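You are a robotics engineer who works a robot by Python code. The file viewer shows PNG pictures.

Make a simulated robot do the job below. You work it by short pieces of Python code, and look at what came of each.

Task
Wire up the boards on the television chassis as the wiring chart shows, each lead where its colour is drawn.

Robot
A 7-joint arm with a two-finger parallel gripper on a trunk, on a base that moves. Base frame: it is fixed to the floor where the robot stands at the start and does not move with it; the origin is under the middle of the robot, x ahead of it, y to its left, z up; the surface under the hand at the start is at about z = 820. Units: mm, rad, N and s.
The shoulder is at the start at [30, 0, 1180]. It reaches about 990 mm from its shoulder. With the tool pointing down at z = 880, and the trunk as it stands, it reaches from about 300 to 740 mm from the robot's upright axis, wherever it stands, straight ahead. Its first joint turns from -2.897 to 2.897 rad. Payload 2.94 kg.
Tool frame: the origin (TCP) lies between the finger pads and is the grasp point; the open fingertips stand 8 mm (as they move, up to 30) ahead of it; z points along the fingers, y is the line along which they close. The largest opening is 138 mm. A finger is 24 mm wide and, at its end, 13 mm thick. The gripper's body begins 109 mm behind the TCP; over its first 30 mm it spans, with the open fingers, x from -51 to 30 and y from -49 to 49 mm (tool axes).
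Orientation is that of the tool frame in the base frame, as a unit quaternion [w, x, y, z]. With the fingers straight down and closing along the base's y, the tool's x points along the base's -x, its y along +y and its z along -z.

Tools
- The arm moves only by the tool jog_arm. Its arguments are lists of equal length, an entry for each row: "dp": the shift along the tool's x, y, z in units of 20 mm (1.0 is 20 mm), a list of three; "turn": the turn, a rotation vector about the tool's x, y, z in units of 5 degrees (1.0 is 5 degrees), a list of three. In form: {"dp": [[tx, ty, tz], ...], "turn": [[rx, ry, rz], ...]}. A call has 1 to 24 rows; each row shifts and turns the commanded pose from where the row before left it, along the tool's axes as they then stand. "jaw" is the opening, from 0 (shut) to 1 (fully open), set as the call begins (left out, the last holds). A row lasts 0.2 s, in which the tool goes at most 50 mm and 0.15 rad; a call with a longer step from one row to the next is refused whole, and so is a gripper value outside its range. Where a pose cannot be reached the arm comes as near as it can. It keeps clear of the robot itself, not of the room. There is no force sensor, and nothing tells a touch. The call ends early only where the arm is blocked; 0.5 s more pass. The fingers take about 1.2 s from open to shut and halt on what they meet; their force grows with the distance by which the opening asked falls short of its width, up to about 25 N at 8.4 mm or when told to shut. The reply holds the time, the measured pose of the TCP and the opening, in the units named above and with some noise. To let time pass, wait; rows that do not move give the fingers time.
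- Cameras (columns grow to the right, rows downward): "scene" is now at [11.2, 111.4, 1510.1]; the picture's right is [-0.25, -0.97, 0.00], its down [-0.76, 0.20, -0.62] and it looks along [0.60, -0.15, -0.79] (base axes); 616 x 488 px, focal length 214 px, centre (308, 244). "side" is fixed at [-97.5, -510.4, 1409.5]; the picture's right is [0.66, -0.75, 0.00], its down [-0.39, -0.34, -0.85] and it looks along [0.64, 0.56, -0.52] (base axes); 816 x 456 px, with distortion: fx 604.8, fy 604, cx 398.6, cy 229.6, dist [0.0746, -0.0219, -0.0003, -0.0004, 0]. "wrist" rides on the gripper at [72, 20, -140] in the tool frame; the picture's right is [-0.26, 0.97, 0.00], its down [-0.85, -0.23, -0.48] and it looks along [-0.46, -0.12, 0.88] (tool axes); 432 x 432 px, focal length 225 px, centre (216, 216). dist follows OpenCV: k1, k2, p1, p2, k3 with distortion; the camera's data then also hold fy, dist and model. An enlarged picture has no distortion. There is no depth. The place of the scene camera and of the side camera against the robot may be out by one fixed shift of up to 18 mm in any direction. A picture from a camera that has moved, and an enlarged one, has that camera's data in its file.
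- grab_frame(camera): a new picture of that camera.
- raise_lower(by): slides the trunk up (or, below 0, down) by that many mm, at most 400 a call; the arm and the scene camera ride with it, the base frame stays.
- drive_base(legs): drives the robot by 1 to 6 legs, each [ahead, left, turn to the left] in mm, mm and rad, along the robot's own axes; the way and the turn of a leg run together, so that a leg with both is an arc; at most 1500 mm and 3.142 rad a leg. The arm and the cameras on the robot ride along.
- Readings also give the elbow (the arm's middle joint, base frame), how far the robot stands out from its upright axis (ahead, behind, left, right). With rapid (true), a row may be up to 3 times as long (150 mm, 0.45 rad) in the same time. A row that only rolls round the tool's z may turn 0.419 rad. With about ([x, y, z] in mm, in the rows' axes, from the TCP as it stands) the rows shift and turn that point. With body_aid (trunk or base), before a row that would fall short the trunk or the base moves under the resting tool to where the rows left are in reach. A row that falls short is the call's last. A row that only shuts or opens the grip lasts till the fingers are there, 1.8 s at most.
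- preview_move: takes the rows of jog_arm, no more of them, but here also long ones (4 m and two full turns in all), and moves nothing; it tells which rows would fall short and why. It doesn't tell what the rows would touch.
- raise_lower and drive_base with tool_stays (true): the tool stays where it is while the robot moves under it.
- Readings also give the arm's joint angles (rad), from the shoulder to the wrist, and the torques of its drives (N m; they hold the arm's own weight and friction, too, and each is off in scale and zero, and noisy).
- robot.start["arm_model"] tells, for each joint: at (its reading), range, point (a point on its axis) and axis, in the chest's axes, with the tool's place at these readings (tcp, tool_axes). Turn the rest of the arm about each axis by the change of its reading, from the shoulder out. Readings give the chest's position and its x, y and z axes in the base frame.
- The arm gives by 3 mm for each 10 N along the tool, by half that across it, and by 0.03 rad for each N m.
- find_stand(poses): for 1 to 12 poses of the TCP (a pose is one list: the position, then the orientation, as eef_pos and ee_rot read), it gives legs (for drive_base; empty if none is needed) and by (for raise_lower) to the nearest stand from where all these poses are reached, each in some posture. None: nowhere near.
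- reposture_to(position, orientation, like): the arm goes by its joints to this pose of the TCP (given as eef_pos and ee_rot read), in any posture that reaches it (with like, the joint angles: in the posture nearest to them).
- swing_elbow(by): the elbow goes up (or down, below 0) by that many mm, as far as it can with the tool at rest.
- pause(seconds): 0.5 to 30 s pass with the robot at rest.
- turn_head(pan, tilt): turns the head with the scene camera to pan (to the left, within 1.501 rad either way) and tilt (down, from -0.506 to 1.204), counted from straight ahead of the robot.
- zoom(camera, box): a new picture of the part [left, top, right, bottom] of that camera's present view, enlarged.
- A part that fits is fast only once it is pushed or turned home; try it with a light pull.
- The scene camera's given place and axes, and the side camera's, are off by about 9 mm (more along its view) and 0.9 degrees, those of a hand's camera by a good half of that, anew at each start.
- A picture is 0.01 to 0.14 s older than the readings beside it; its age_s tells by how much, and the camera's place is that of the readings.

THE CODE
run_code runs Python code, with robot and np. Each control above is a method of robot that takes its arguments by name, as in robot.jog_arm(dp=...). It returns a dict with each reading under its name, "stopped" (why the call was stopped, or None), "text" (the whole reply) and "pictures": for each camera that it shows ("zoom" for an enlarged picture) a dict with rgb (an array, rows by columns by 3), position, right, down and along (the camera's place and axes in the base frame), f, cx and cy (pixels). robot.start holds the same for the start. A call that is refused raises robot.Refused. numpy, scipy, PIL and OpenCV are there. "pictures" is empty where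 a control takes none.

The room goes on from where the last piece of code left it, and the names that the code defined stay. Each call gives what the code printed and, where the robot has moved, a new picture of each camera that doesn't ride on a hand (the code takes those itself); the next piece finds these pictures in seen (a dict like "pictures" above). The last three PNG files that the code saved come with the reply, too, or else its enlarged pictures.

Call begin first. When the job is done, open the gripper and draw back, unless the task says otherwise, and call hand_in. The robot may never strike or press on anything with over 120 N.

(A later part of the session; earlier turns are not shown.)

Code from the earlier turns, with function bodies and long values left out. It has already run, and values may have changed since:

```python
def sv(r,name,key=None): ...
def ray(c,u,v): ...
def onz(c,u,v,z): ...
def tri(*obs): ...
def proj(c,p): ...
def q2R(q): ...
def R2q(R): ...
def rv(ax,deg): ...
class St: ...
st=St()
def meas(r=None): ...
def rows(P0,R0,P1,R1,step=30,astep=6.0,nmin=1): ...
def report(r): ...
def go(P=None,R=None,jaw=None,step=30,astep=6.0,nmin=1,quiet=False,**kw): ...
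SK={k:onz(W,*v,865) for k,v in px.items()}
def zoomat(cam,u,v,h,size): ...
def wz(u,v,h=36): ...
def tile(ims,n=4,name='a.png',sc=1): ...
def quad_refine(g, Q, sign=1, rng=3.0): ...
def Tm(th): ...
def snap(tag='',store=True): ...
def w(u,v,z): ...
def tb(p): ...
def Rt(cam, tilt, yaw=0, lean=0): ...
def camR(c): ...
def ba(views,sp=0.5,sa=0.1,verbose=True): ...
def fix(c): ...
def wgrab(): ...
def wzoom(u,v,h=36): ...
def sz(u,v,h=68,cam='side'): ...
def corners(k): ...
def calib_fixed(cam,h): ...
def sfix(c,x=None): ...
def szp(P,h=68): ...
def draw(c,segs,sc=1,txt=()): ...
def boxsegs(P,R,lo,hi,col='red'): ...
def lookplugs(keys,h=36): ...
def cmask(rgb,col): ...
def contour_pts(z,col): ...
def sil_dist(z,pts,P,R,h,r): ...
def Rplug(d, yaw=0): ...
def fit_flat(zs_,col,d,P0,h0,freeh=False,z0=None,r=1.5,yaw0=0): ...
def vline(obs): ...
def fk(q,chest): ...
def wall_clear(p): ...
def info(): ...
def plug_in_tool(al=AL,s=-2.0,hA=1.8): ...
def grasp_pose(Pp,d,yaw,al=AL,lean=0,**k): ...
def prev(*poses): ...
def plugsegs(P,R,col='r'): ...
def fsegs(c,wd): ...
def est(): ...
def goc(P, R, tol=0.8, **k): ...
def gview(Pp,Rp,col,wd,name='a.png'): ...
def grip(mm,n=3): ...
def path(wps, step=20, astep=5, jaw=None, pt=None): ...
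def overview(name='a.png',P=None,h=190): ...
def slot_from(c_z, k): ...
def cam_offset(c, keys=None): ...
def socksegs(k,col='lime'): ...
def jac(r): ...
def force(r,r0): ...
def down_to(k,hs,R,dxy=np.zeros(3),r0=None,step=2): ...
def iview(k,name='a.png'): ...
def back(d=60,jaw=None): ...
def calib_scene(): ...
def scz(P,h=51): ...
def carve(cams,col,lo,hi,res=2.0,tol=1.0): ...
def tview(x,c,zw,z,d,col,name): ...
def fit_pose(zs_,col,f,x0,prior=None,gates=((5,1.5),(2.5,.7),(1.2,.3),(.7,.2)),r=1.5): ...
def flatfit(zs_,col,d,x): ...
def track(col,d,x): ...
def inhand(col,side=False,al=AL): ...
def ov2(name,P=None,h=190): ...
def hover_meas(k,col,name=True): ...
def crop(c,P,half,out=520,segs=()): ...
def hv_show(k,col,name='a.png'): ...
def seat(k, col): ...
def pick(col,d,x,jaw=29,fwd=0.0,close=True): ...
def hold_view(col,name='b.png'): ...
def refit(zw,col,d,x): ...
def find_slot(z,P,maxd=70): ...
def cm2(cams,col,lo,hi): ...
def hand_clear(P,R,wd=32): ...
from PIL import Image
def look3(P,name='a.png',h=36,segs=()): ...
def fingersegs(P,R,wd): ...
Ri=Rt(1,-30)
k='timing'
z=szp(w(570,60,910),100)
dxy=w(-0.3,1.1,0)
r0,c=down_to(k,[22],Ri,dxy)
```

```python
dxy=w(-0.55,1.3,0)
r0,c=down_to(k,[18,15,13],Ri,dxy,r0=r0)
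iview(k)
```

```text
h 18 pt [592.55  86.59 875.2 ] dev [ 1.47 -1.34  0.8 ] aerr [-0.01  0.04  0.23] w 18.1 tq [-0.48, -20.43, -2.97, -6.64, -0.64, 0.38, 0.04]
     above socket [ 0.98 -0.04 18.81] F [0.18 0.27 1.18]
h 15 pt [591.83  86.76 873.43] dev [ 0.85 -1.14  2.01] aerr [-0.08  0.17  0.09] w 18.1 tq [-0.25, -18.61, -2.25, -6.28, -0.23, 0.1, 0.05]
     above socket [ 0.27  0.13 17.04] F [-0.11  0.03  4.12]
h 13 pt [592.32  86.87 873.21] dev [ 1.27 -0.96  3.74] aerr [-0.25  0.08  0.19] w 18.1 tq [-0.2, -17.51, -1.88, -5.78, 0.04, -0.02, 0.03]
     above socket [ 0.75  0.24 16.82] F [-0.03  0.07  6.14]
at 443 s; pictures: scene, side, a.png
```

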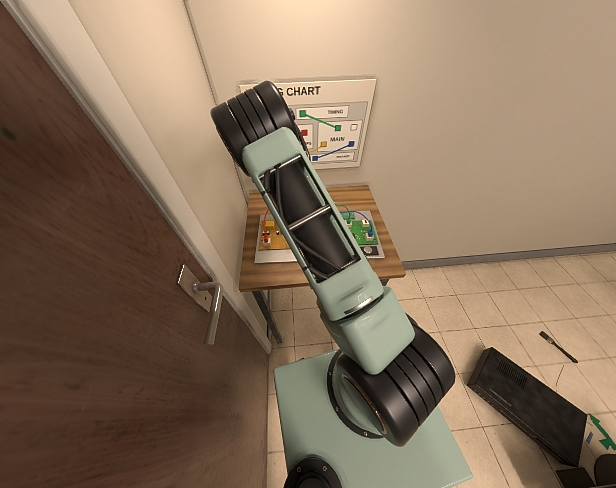

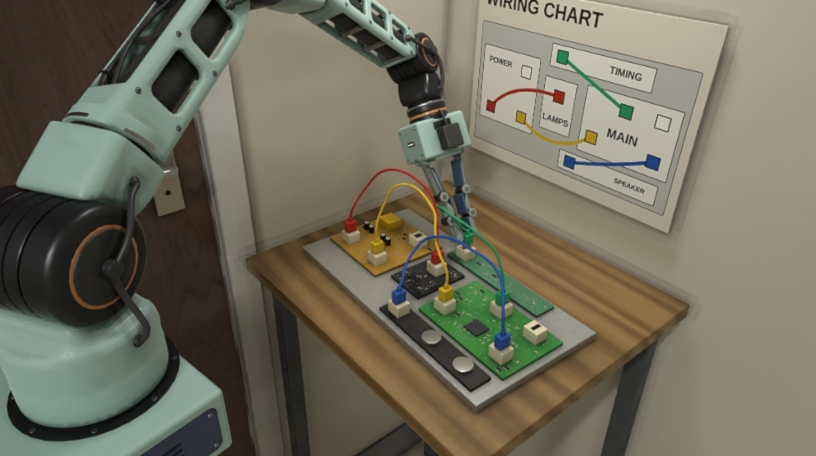

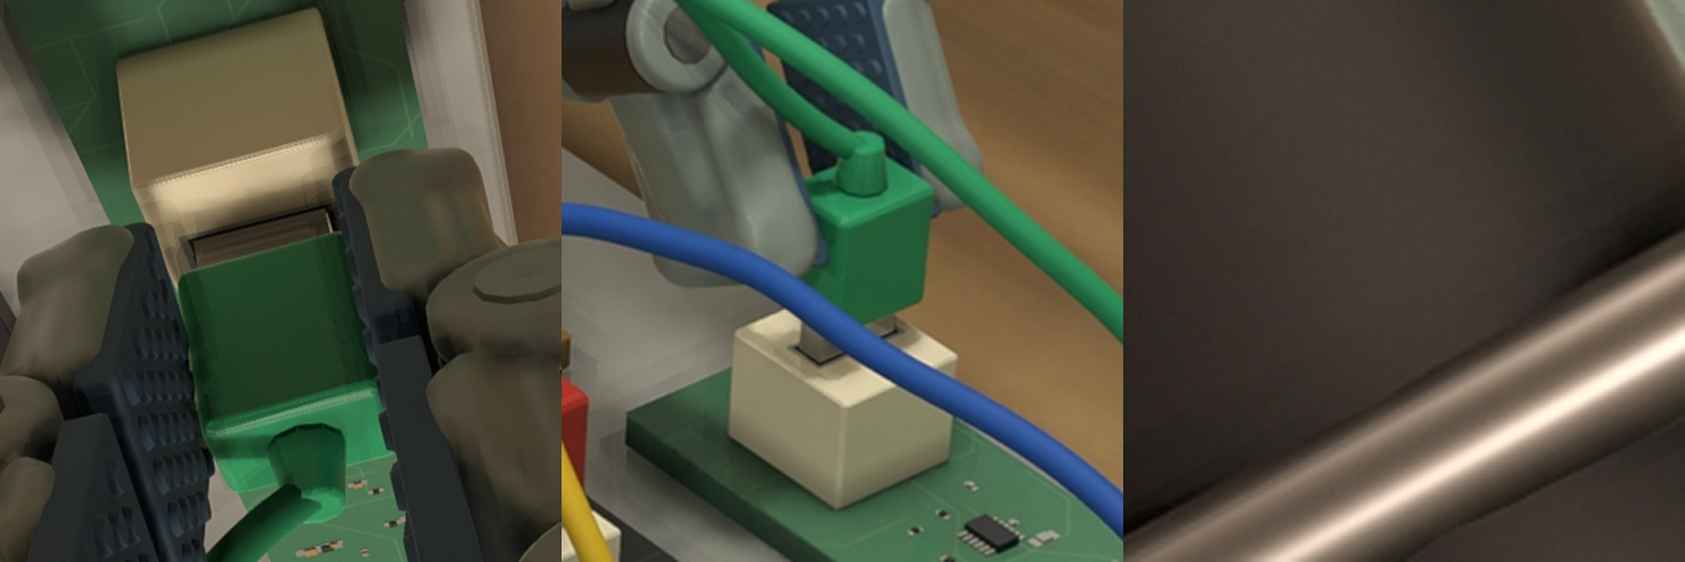

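```python
r0,c=down_to(k,[11,9,7],Ri,dxy,r0=r0)
iview(k)
```

```text
h 11 pt [592.38  86.65 871.87] dev [ 1.32 -1.14  4.36] aerr [-0.36  0.03  0.17] w 18.1 tq [-0.49, -16.76, -1.85, -5.73, 0.1, -0.09, 0.05]
     above socket [ 0.81  0.02 15.48] F [-0.15  0.05  6.82]
h 9 pt [591.95  86.71 871.  ] dev [ 0.87 -1.04  5.44] aerr [-0.48 -0.03  0.18] w 18.1 tq [-0.21, -15.44, -1.4, -5.16, 0.43, -0.41, 0.04]
     above socket [ 0.39  0.08 14.61] F [-0.56  0.18  9.82]
h 7 pt [592.09  87.15 867.99] dev [ 1.05 -0.61  4.44] aerr [-0.47  0.07  0.17] w 18.1 tq [0.34, -16.31, -1.05, -5.25, 0.41, -0.53, 0.0]
     above socket [ 0.53  0.52 11.6 ] F [-0.86  0.03  9.75]
at 444 s; pictures: scene, side, a.png
```

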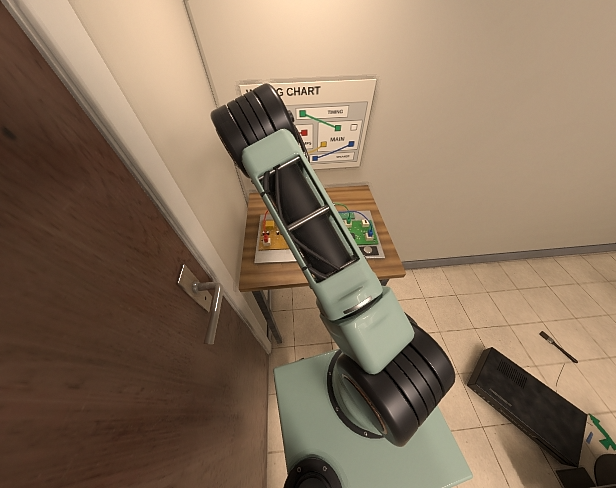

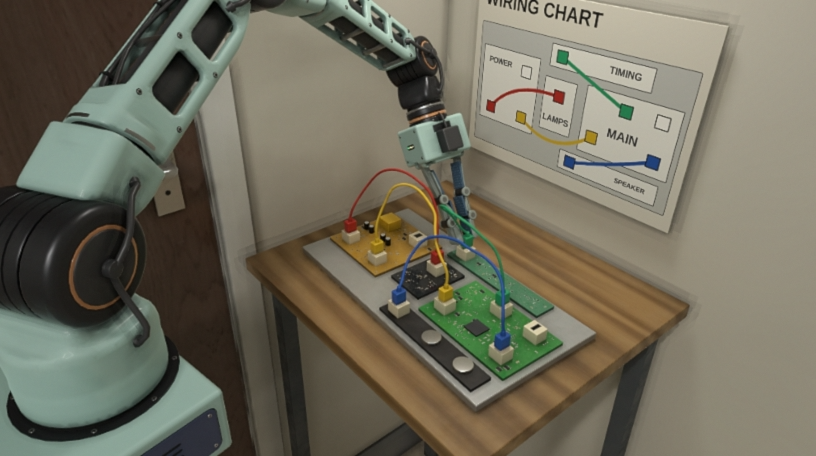

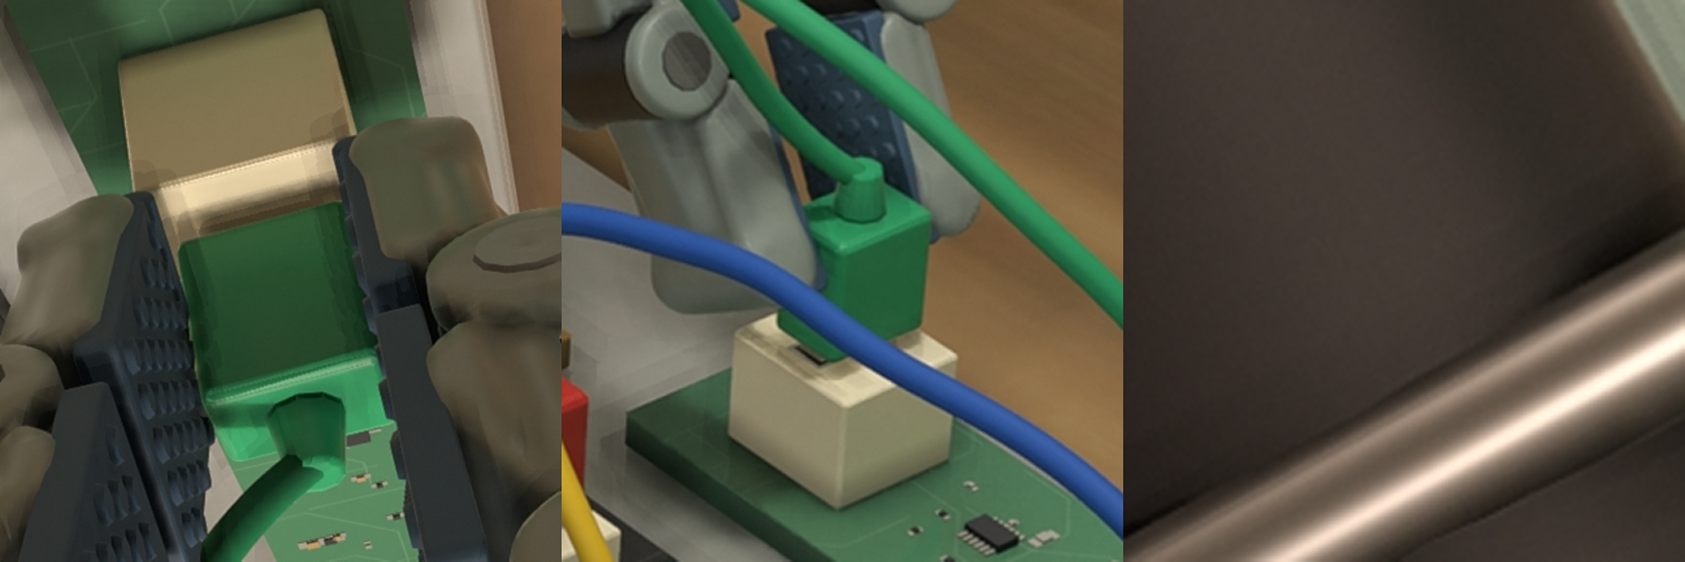

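```python
r0,c=down_to(k,[5,3,1.5],Ri,dxy,r0=r0)
iview(k); _=seat(k,'g')
```

```text
h 5 pt [592.74  86.95 865.92] dev [ 1.71 -0.84  4.39] aerr [-0.39  0.05  0.09] w 18.1 tq [0.14, -16.2, -1.37, -5.48, 0.36, -0.55, 0.01]
     above socket [1.17 0.32 9.53] F [-1.09  0.03  9.41]
h 3 pt [592.75  86.93 865.74] dev [ 1.69 -0.82  6.19] aerr [-0.48 -0.06  0.07] w 18.1 tq [-0.18, -13.77, -0.93, -4.46, 0.69, -1.0, 0.02]
     above socket [1.18 0.31 9.35] F [-1.69  0.56 13.9 ]
h 1.5 pt [592.76  87.4  865.76] dev [ 1.6  -0.27  7.64] aerr [-0.69 -0.28  0.12] w 18.1 tq [0.67, -13.57, 0.17, -4.07, 1.0, -1.22, -0.05]
     above socket [1.2  0.77 9.37] F [-1.67  0.17 15.78]
timing centre above socket 10.51 [-0.09  0.09] [0.14] [102]
at 445 s; pictures: scene, side, a.png
```

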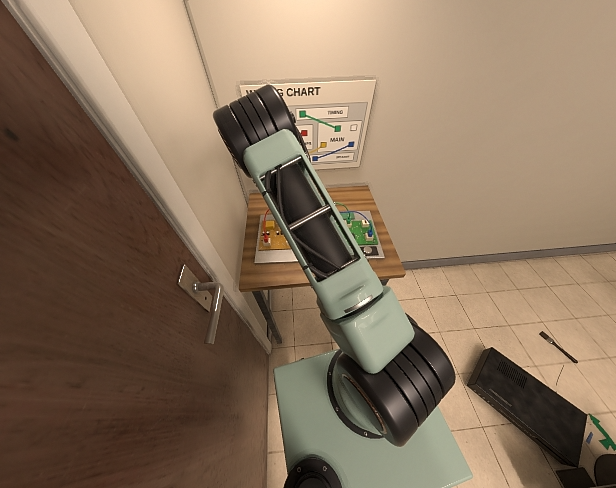

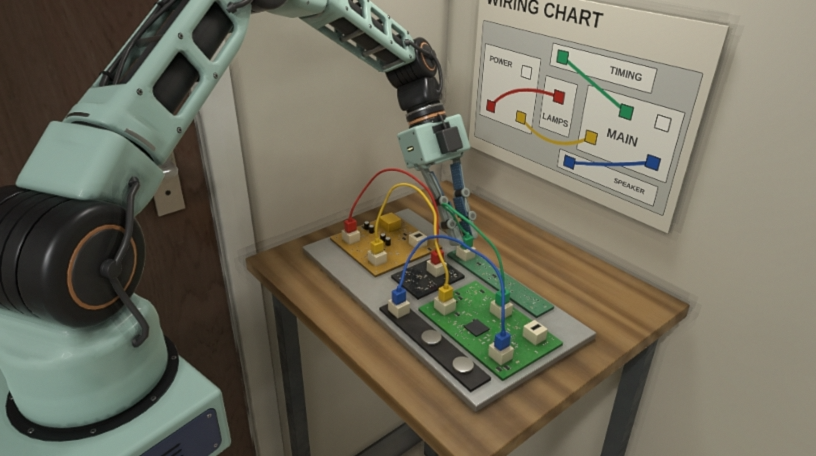

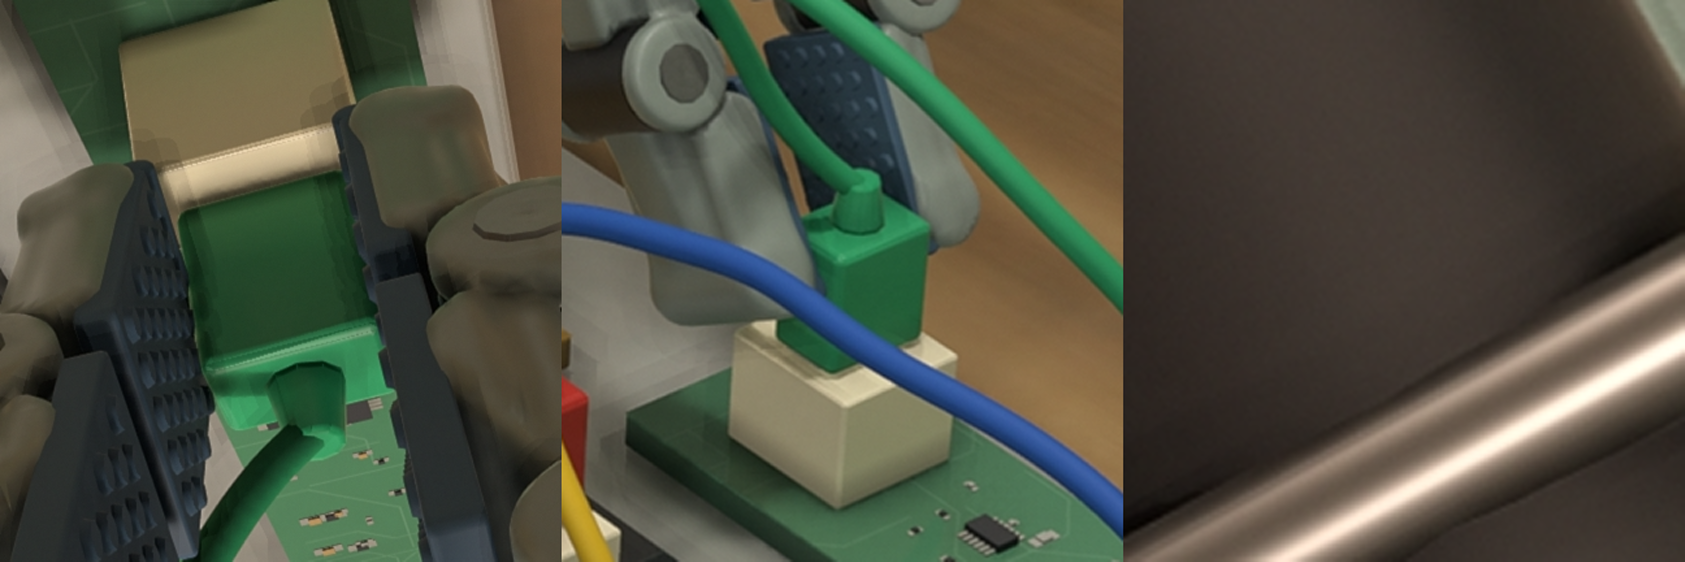

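```python
r0,c=down_to(k,[7,11.5],Ri,dxy,r0=r0); _=seat(k,'g')
r0,c=down_to(k,[8.5],Ri,dxy,r0=r0); _=seat(k,'g')
grip(28,4)
iview(k)
```

```text
h 7 pt [592.53  87.06 866.48] dev [ 1.41 -0.74  2.97] aerr [-0.35 -0.13  0.18] w 18.1 tq [0.06, -19.29, -1.44, -6.05, 0.09, -0.1, -0.08]
     above socket [ 0.97  0.43 10.09] F [-0.04 -0.71  5.09]
h 11.5 pt [592.22  86.91 866.3 ] dev [ 1.14 -1.02 -1.58] aerr [ 0.02 -0.01  0.19] w 18.1 tq [-0.31, -23.3, -2.5, -7.55, -0.65, 1.1, -0.05]
     above socket [0.65 0.28 9.91] F [ 2.11 -1.28 -3.97]
timing centre above socket 10.42 [-0.04  0.04] [0.15] [104]
h 8.5 pt [592.27  86.91 866.31] dev [ 1.21 -1.01  1.41] aerr [-0.02 -0.01  0.12] w 18.1 tq [-0.43, -19.86, -3.01, -6.9, -0.65, 0.4, 0.04]
     above socket [0.7  0.29 9.92] F [0.08 0.23 1.08]
timing centre above socket 10.55 [-0.05  0.04] [0.16] [105]
width 28.1 None
at 449 s; pictures: scene, side, a.png
```

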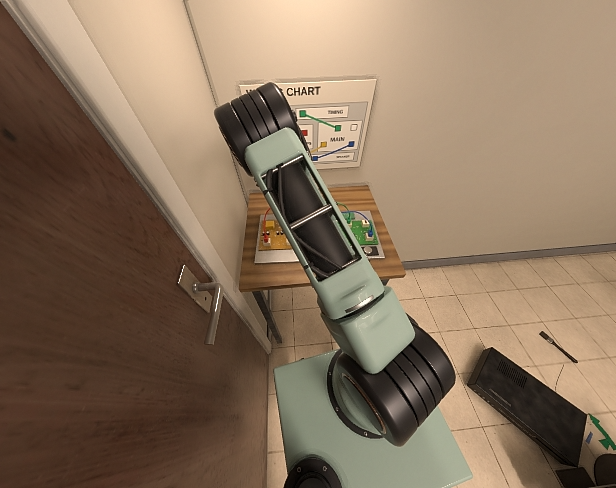

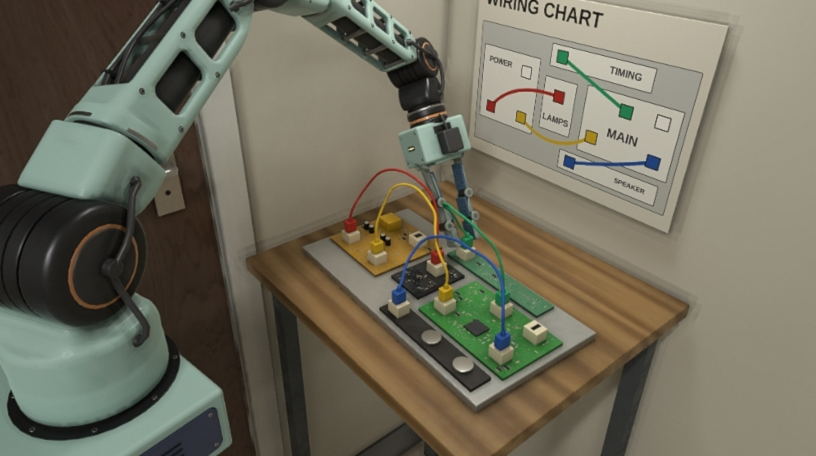

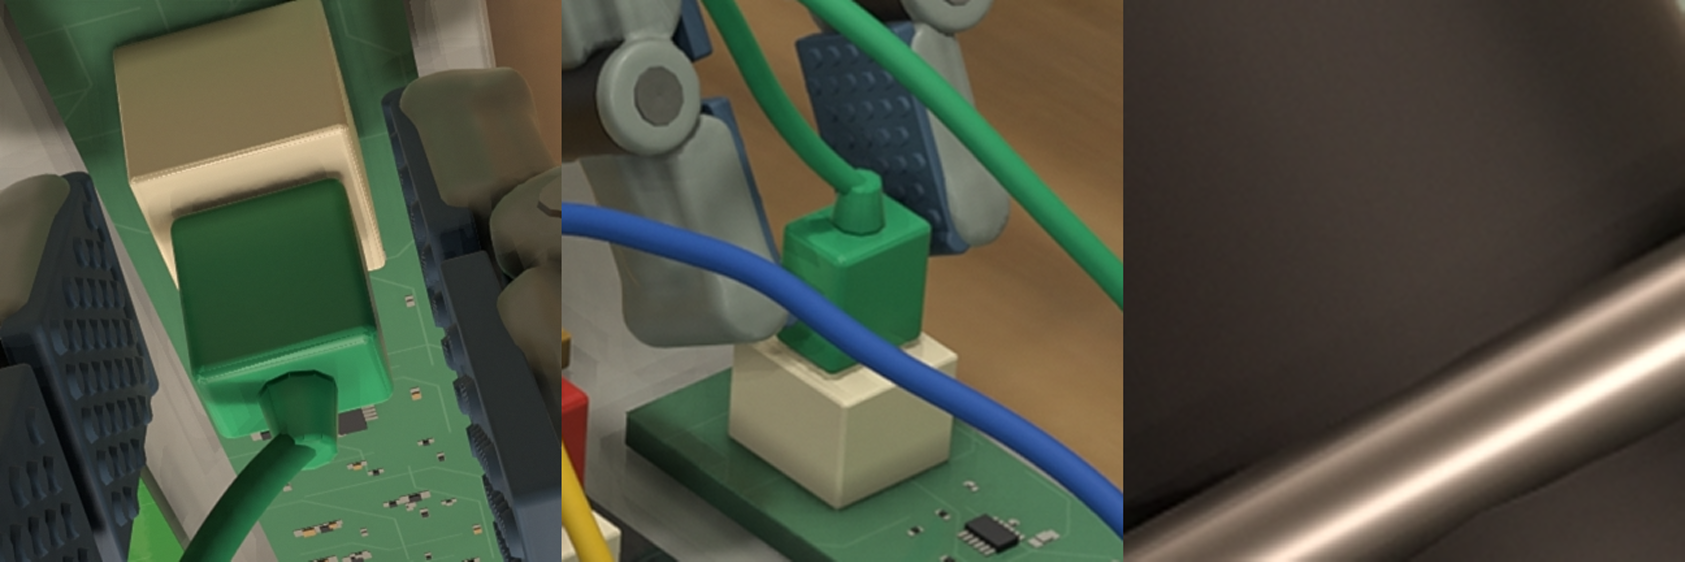

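```python
c=path([(SK[k]+w(0,7,36),Ri)],step=6); info()
c=path([(SK[k]+w(28,16,65),Rt(1,-26)),(SK[k]+w(50,35,120),Rt(1,-18))],step=10,astep=3); info()
```

```text
pt [592.2   93.47 892.76] dev [ 0.6  -0.19  0.4 ] aerr [0.08 0.03 0.12] w 28.1 tq [-0.15, -20.45, -2.82, -7.32, -0.65, 0.5, -0.03]
q [-0.367, 0.908, -0.305, 1.255, -0.265, 1.21, 2.054] wrist [ 592.36  248.99 1151.1 ] clear(back,left) wrist [178.36  85.47] elbow [487.18 154.37] chest z 1110.7
pt [642.52 121.55 977.04] dev [ 0.89 -0.03  0.62] aerr [-0.11 -0.03  0.2 ] w 28.1 tq [-0.2, -21.7, -1.8, -8.0, -0.52, 0.14, 0.05]
q [-0.222, 0.899, -0.227, 0.92, -0.127, 1.428, 1.876] wrist [ 642.18  220.28 1260.91] clear(back,left) wrist [130.15 116.68] elbow [471.24 192.54] chest z 1110.7
at 453 s; pictures: scene, side
```

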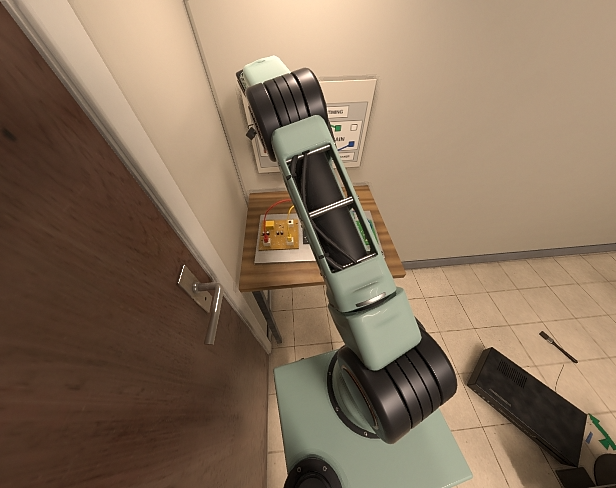

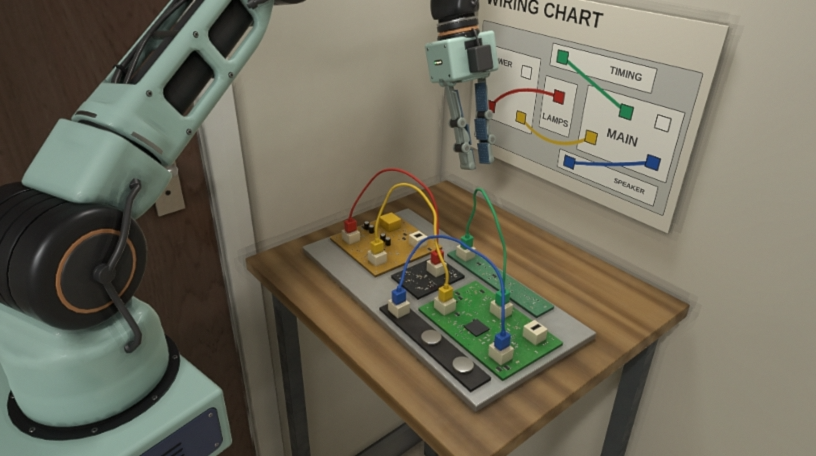

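```python
c=path([(w(630,110,1060),Rt(1,0))],step=15,astep=4); info()
prev((w(480,-200,1120),Rt(1,0)))
c=path([(w(560,-40,1090),Rt(1,0)),(w(480,-200,1090),Rt(1,0))],step=25); info()
grip(138,8)
robot.pause(seconds=3)
ims=[seat(k_,c_) for k_,c_ in [('powL','r'),('lamps','r'),('powR','y'),('mainLL','y'),('spk','b'),('mainLR','b'),('timing','g'),('mainUL','g')]]
tile(ims,4,'a.png')
zc=scz(w(620,60,930),90); Image.fromarray(zc['rgb']).resize((1232,976)).save('c.png')
```

```text
pt [ 630.75  109.3  1061.72] dev [ 0.69 -0.5   1.67] aerr [-0.4  -0.07  0.31] w 28.1 tq [-0.44, -20.13, -0.75, -8.75, -0.04, 0.14, 0.04]
q [-0.031, 0.709, -0.131, 0.963, 0.079, 1.475, 1.705] wrist [ 630.26  116.69 1361.94] clear(back,left) wrist [147.87 219.67] elbow [498.7  253.37] chest z 1110.7
3 every row is in reach
pt [ 482.48 -201.24 1091.07] dev [ 2.41 -1.33  1.09] aerr [ 0.19 -0.06  0.34] w 28.1 tq [-0.37, -14.74, -1.02, -8.42, -0.01, 0.06, 0.04]
q [0.421, 0.335, -0.281, 1.484, 0.098, 1.337, 1.072] wrist [ 481.18 -195.77 1391.44] clear(back,left) wrist [314.45 524.68] elbow [613.46 346.75] chest z 1110.7
width 138.1 None
powL centre above socket 10.84 [-0.11  0.07] [0.4] [109]
lamps centre above socket 10.62 [-0.08  0.07] [0.09] [82]
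powR centre above socket 10.37 [-0.01  0.  ] [0.15] [148]
mainLL centre above socket 10.19 [ 0.08 -0.06] [0.29] [165]
spk centre above socket 9.75 [ 0.17 -0.12] [0.25] [99]
mainLR centre above socket 10.9 [-0.07  0.09] [0.19] [122]
timing centre above socket 10.45 [-0.13  0.13] [0.17] [93]
mainUL centre above socket 10.27 [-0.04  0.04] [0.19] [153]
at 464 s; pictures: scene, side, a.png, c.png
```

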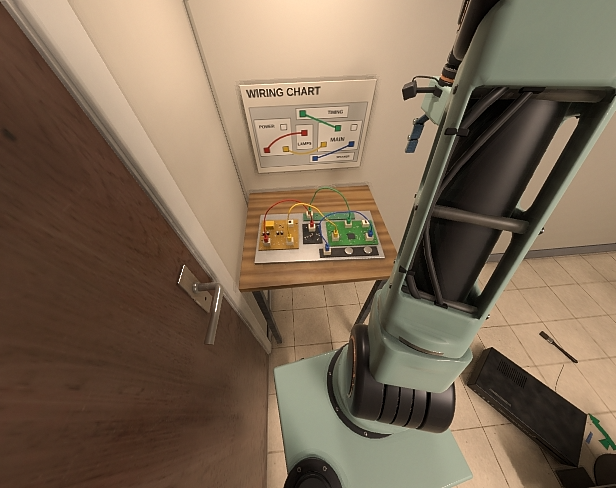

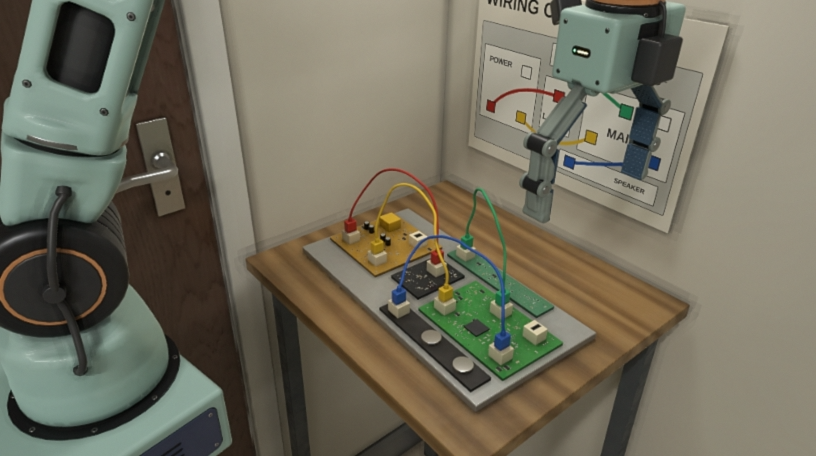

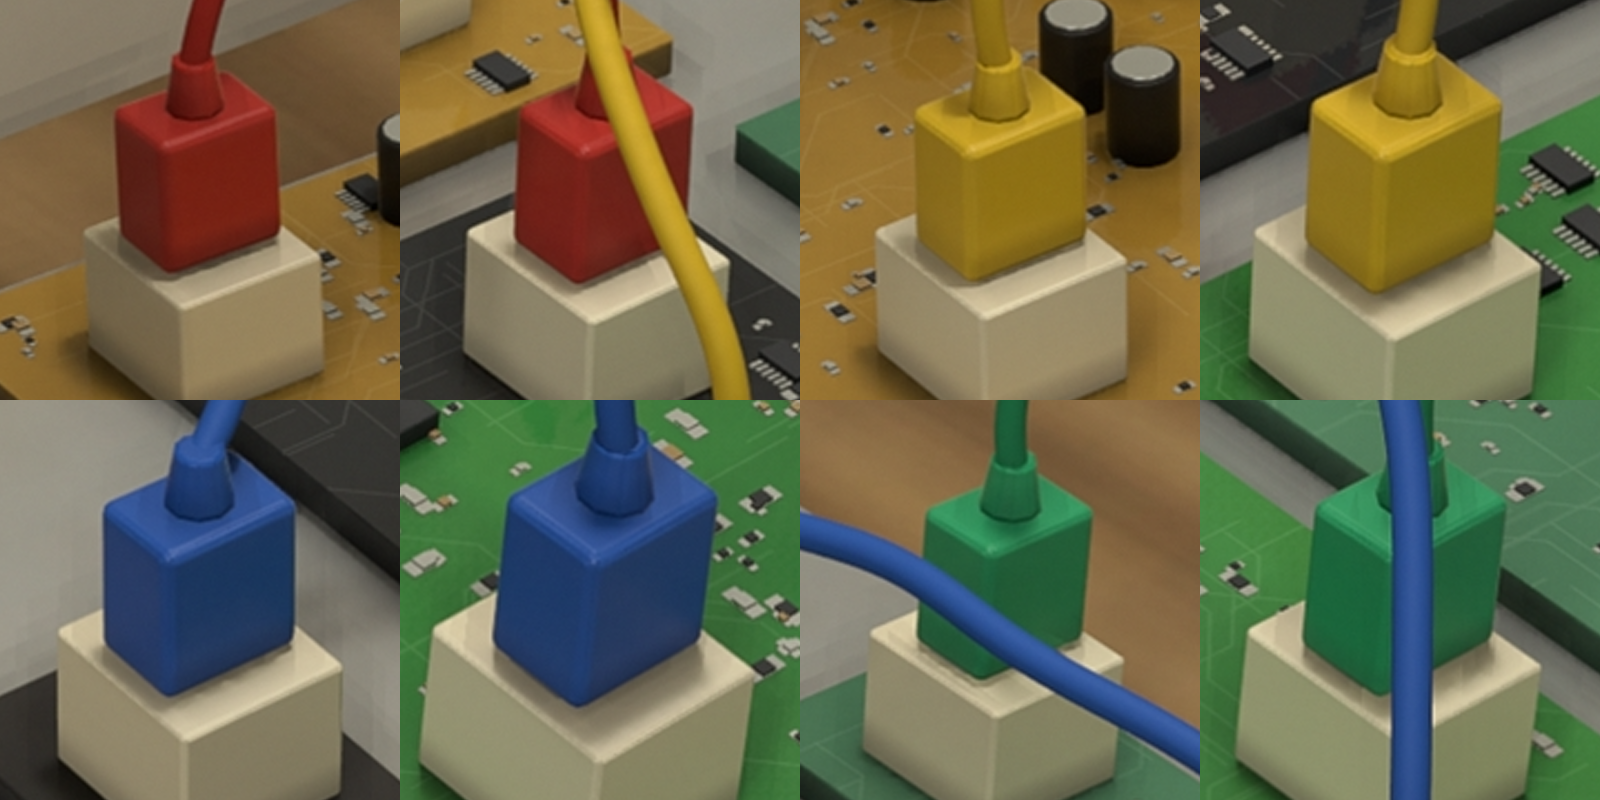

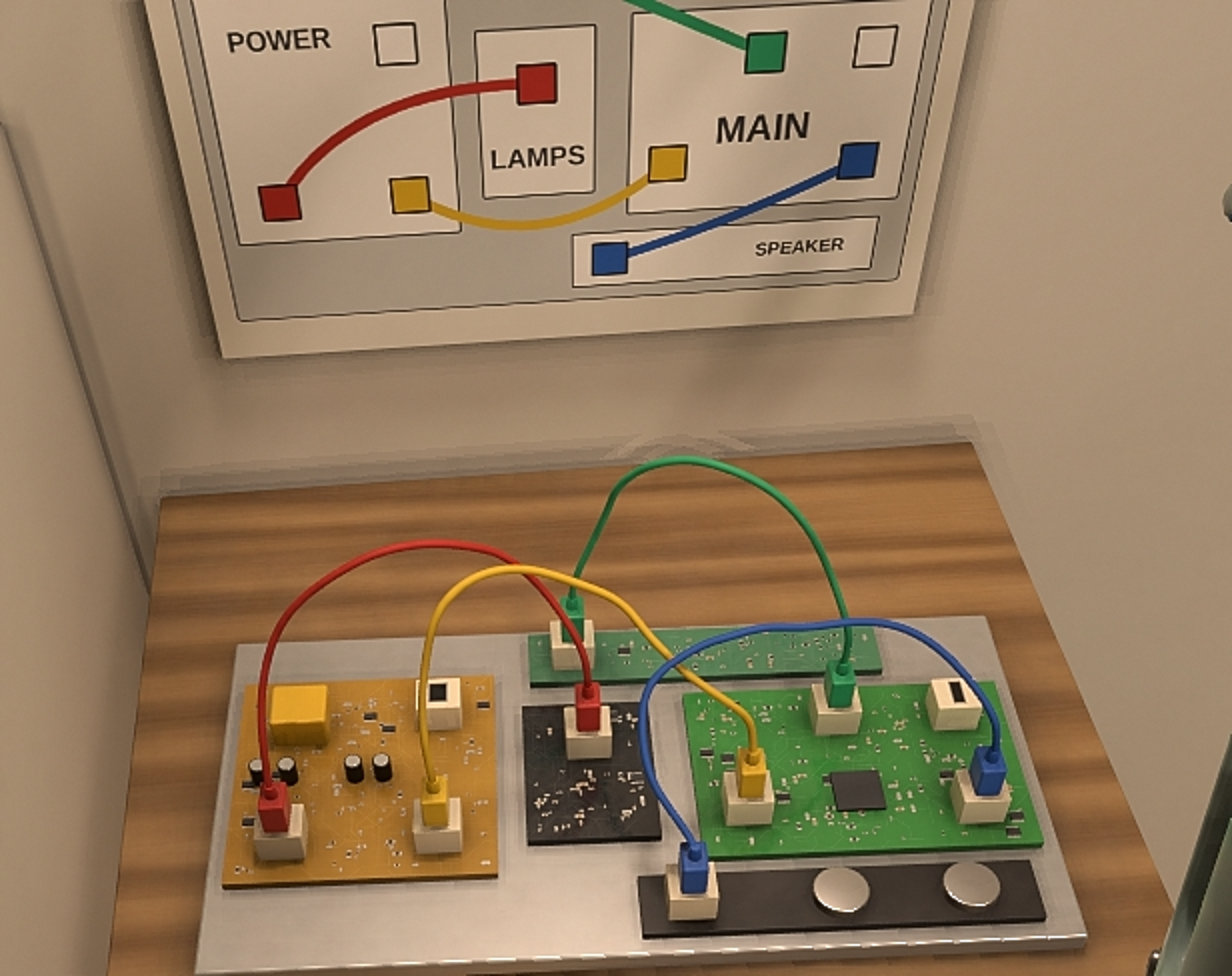

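Request:
hand_in()

```text
Handed in.
```

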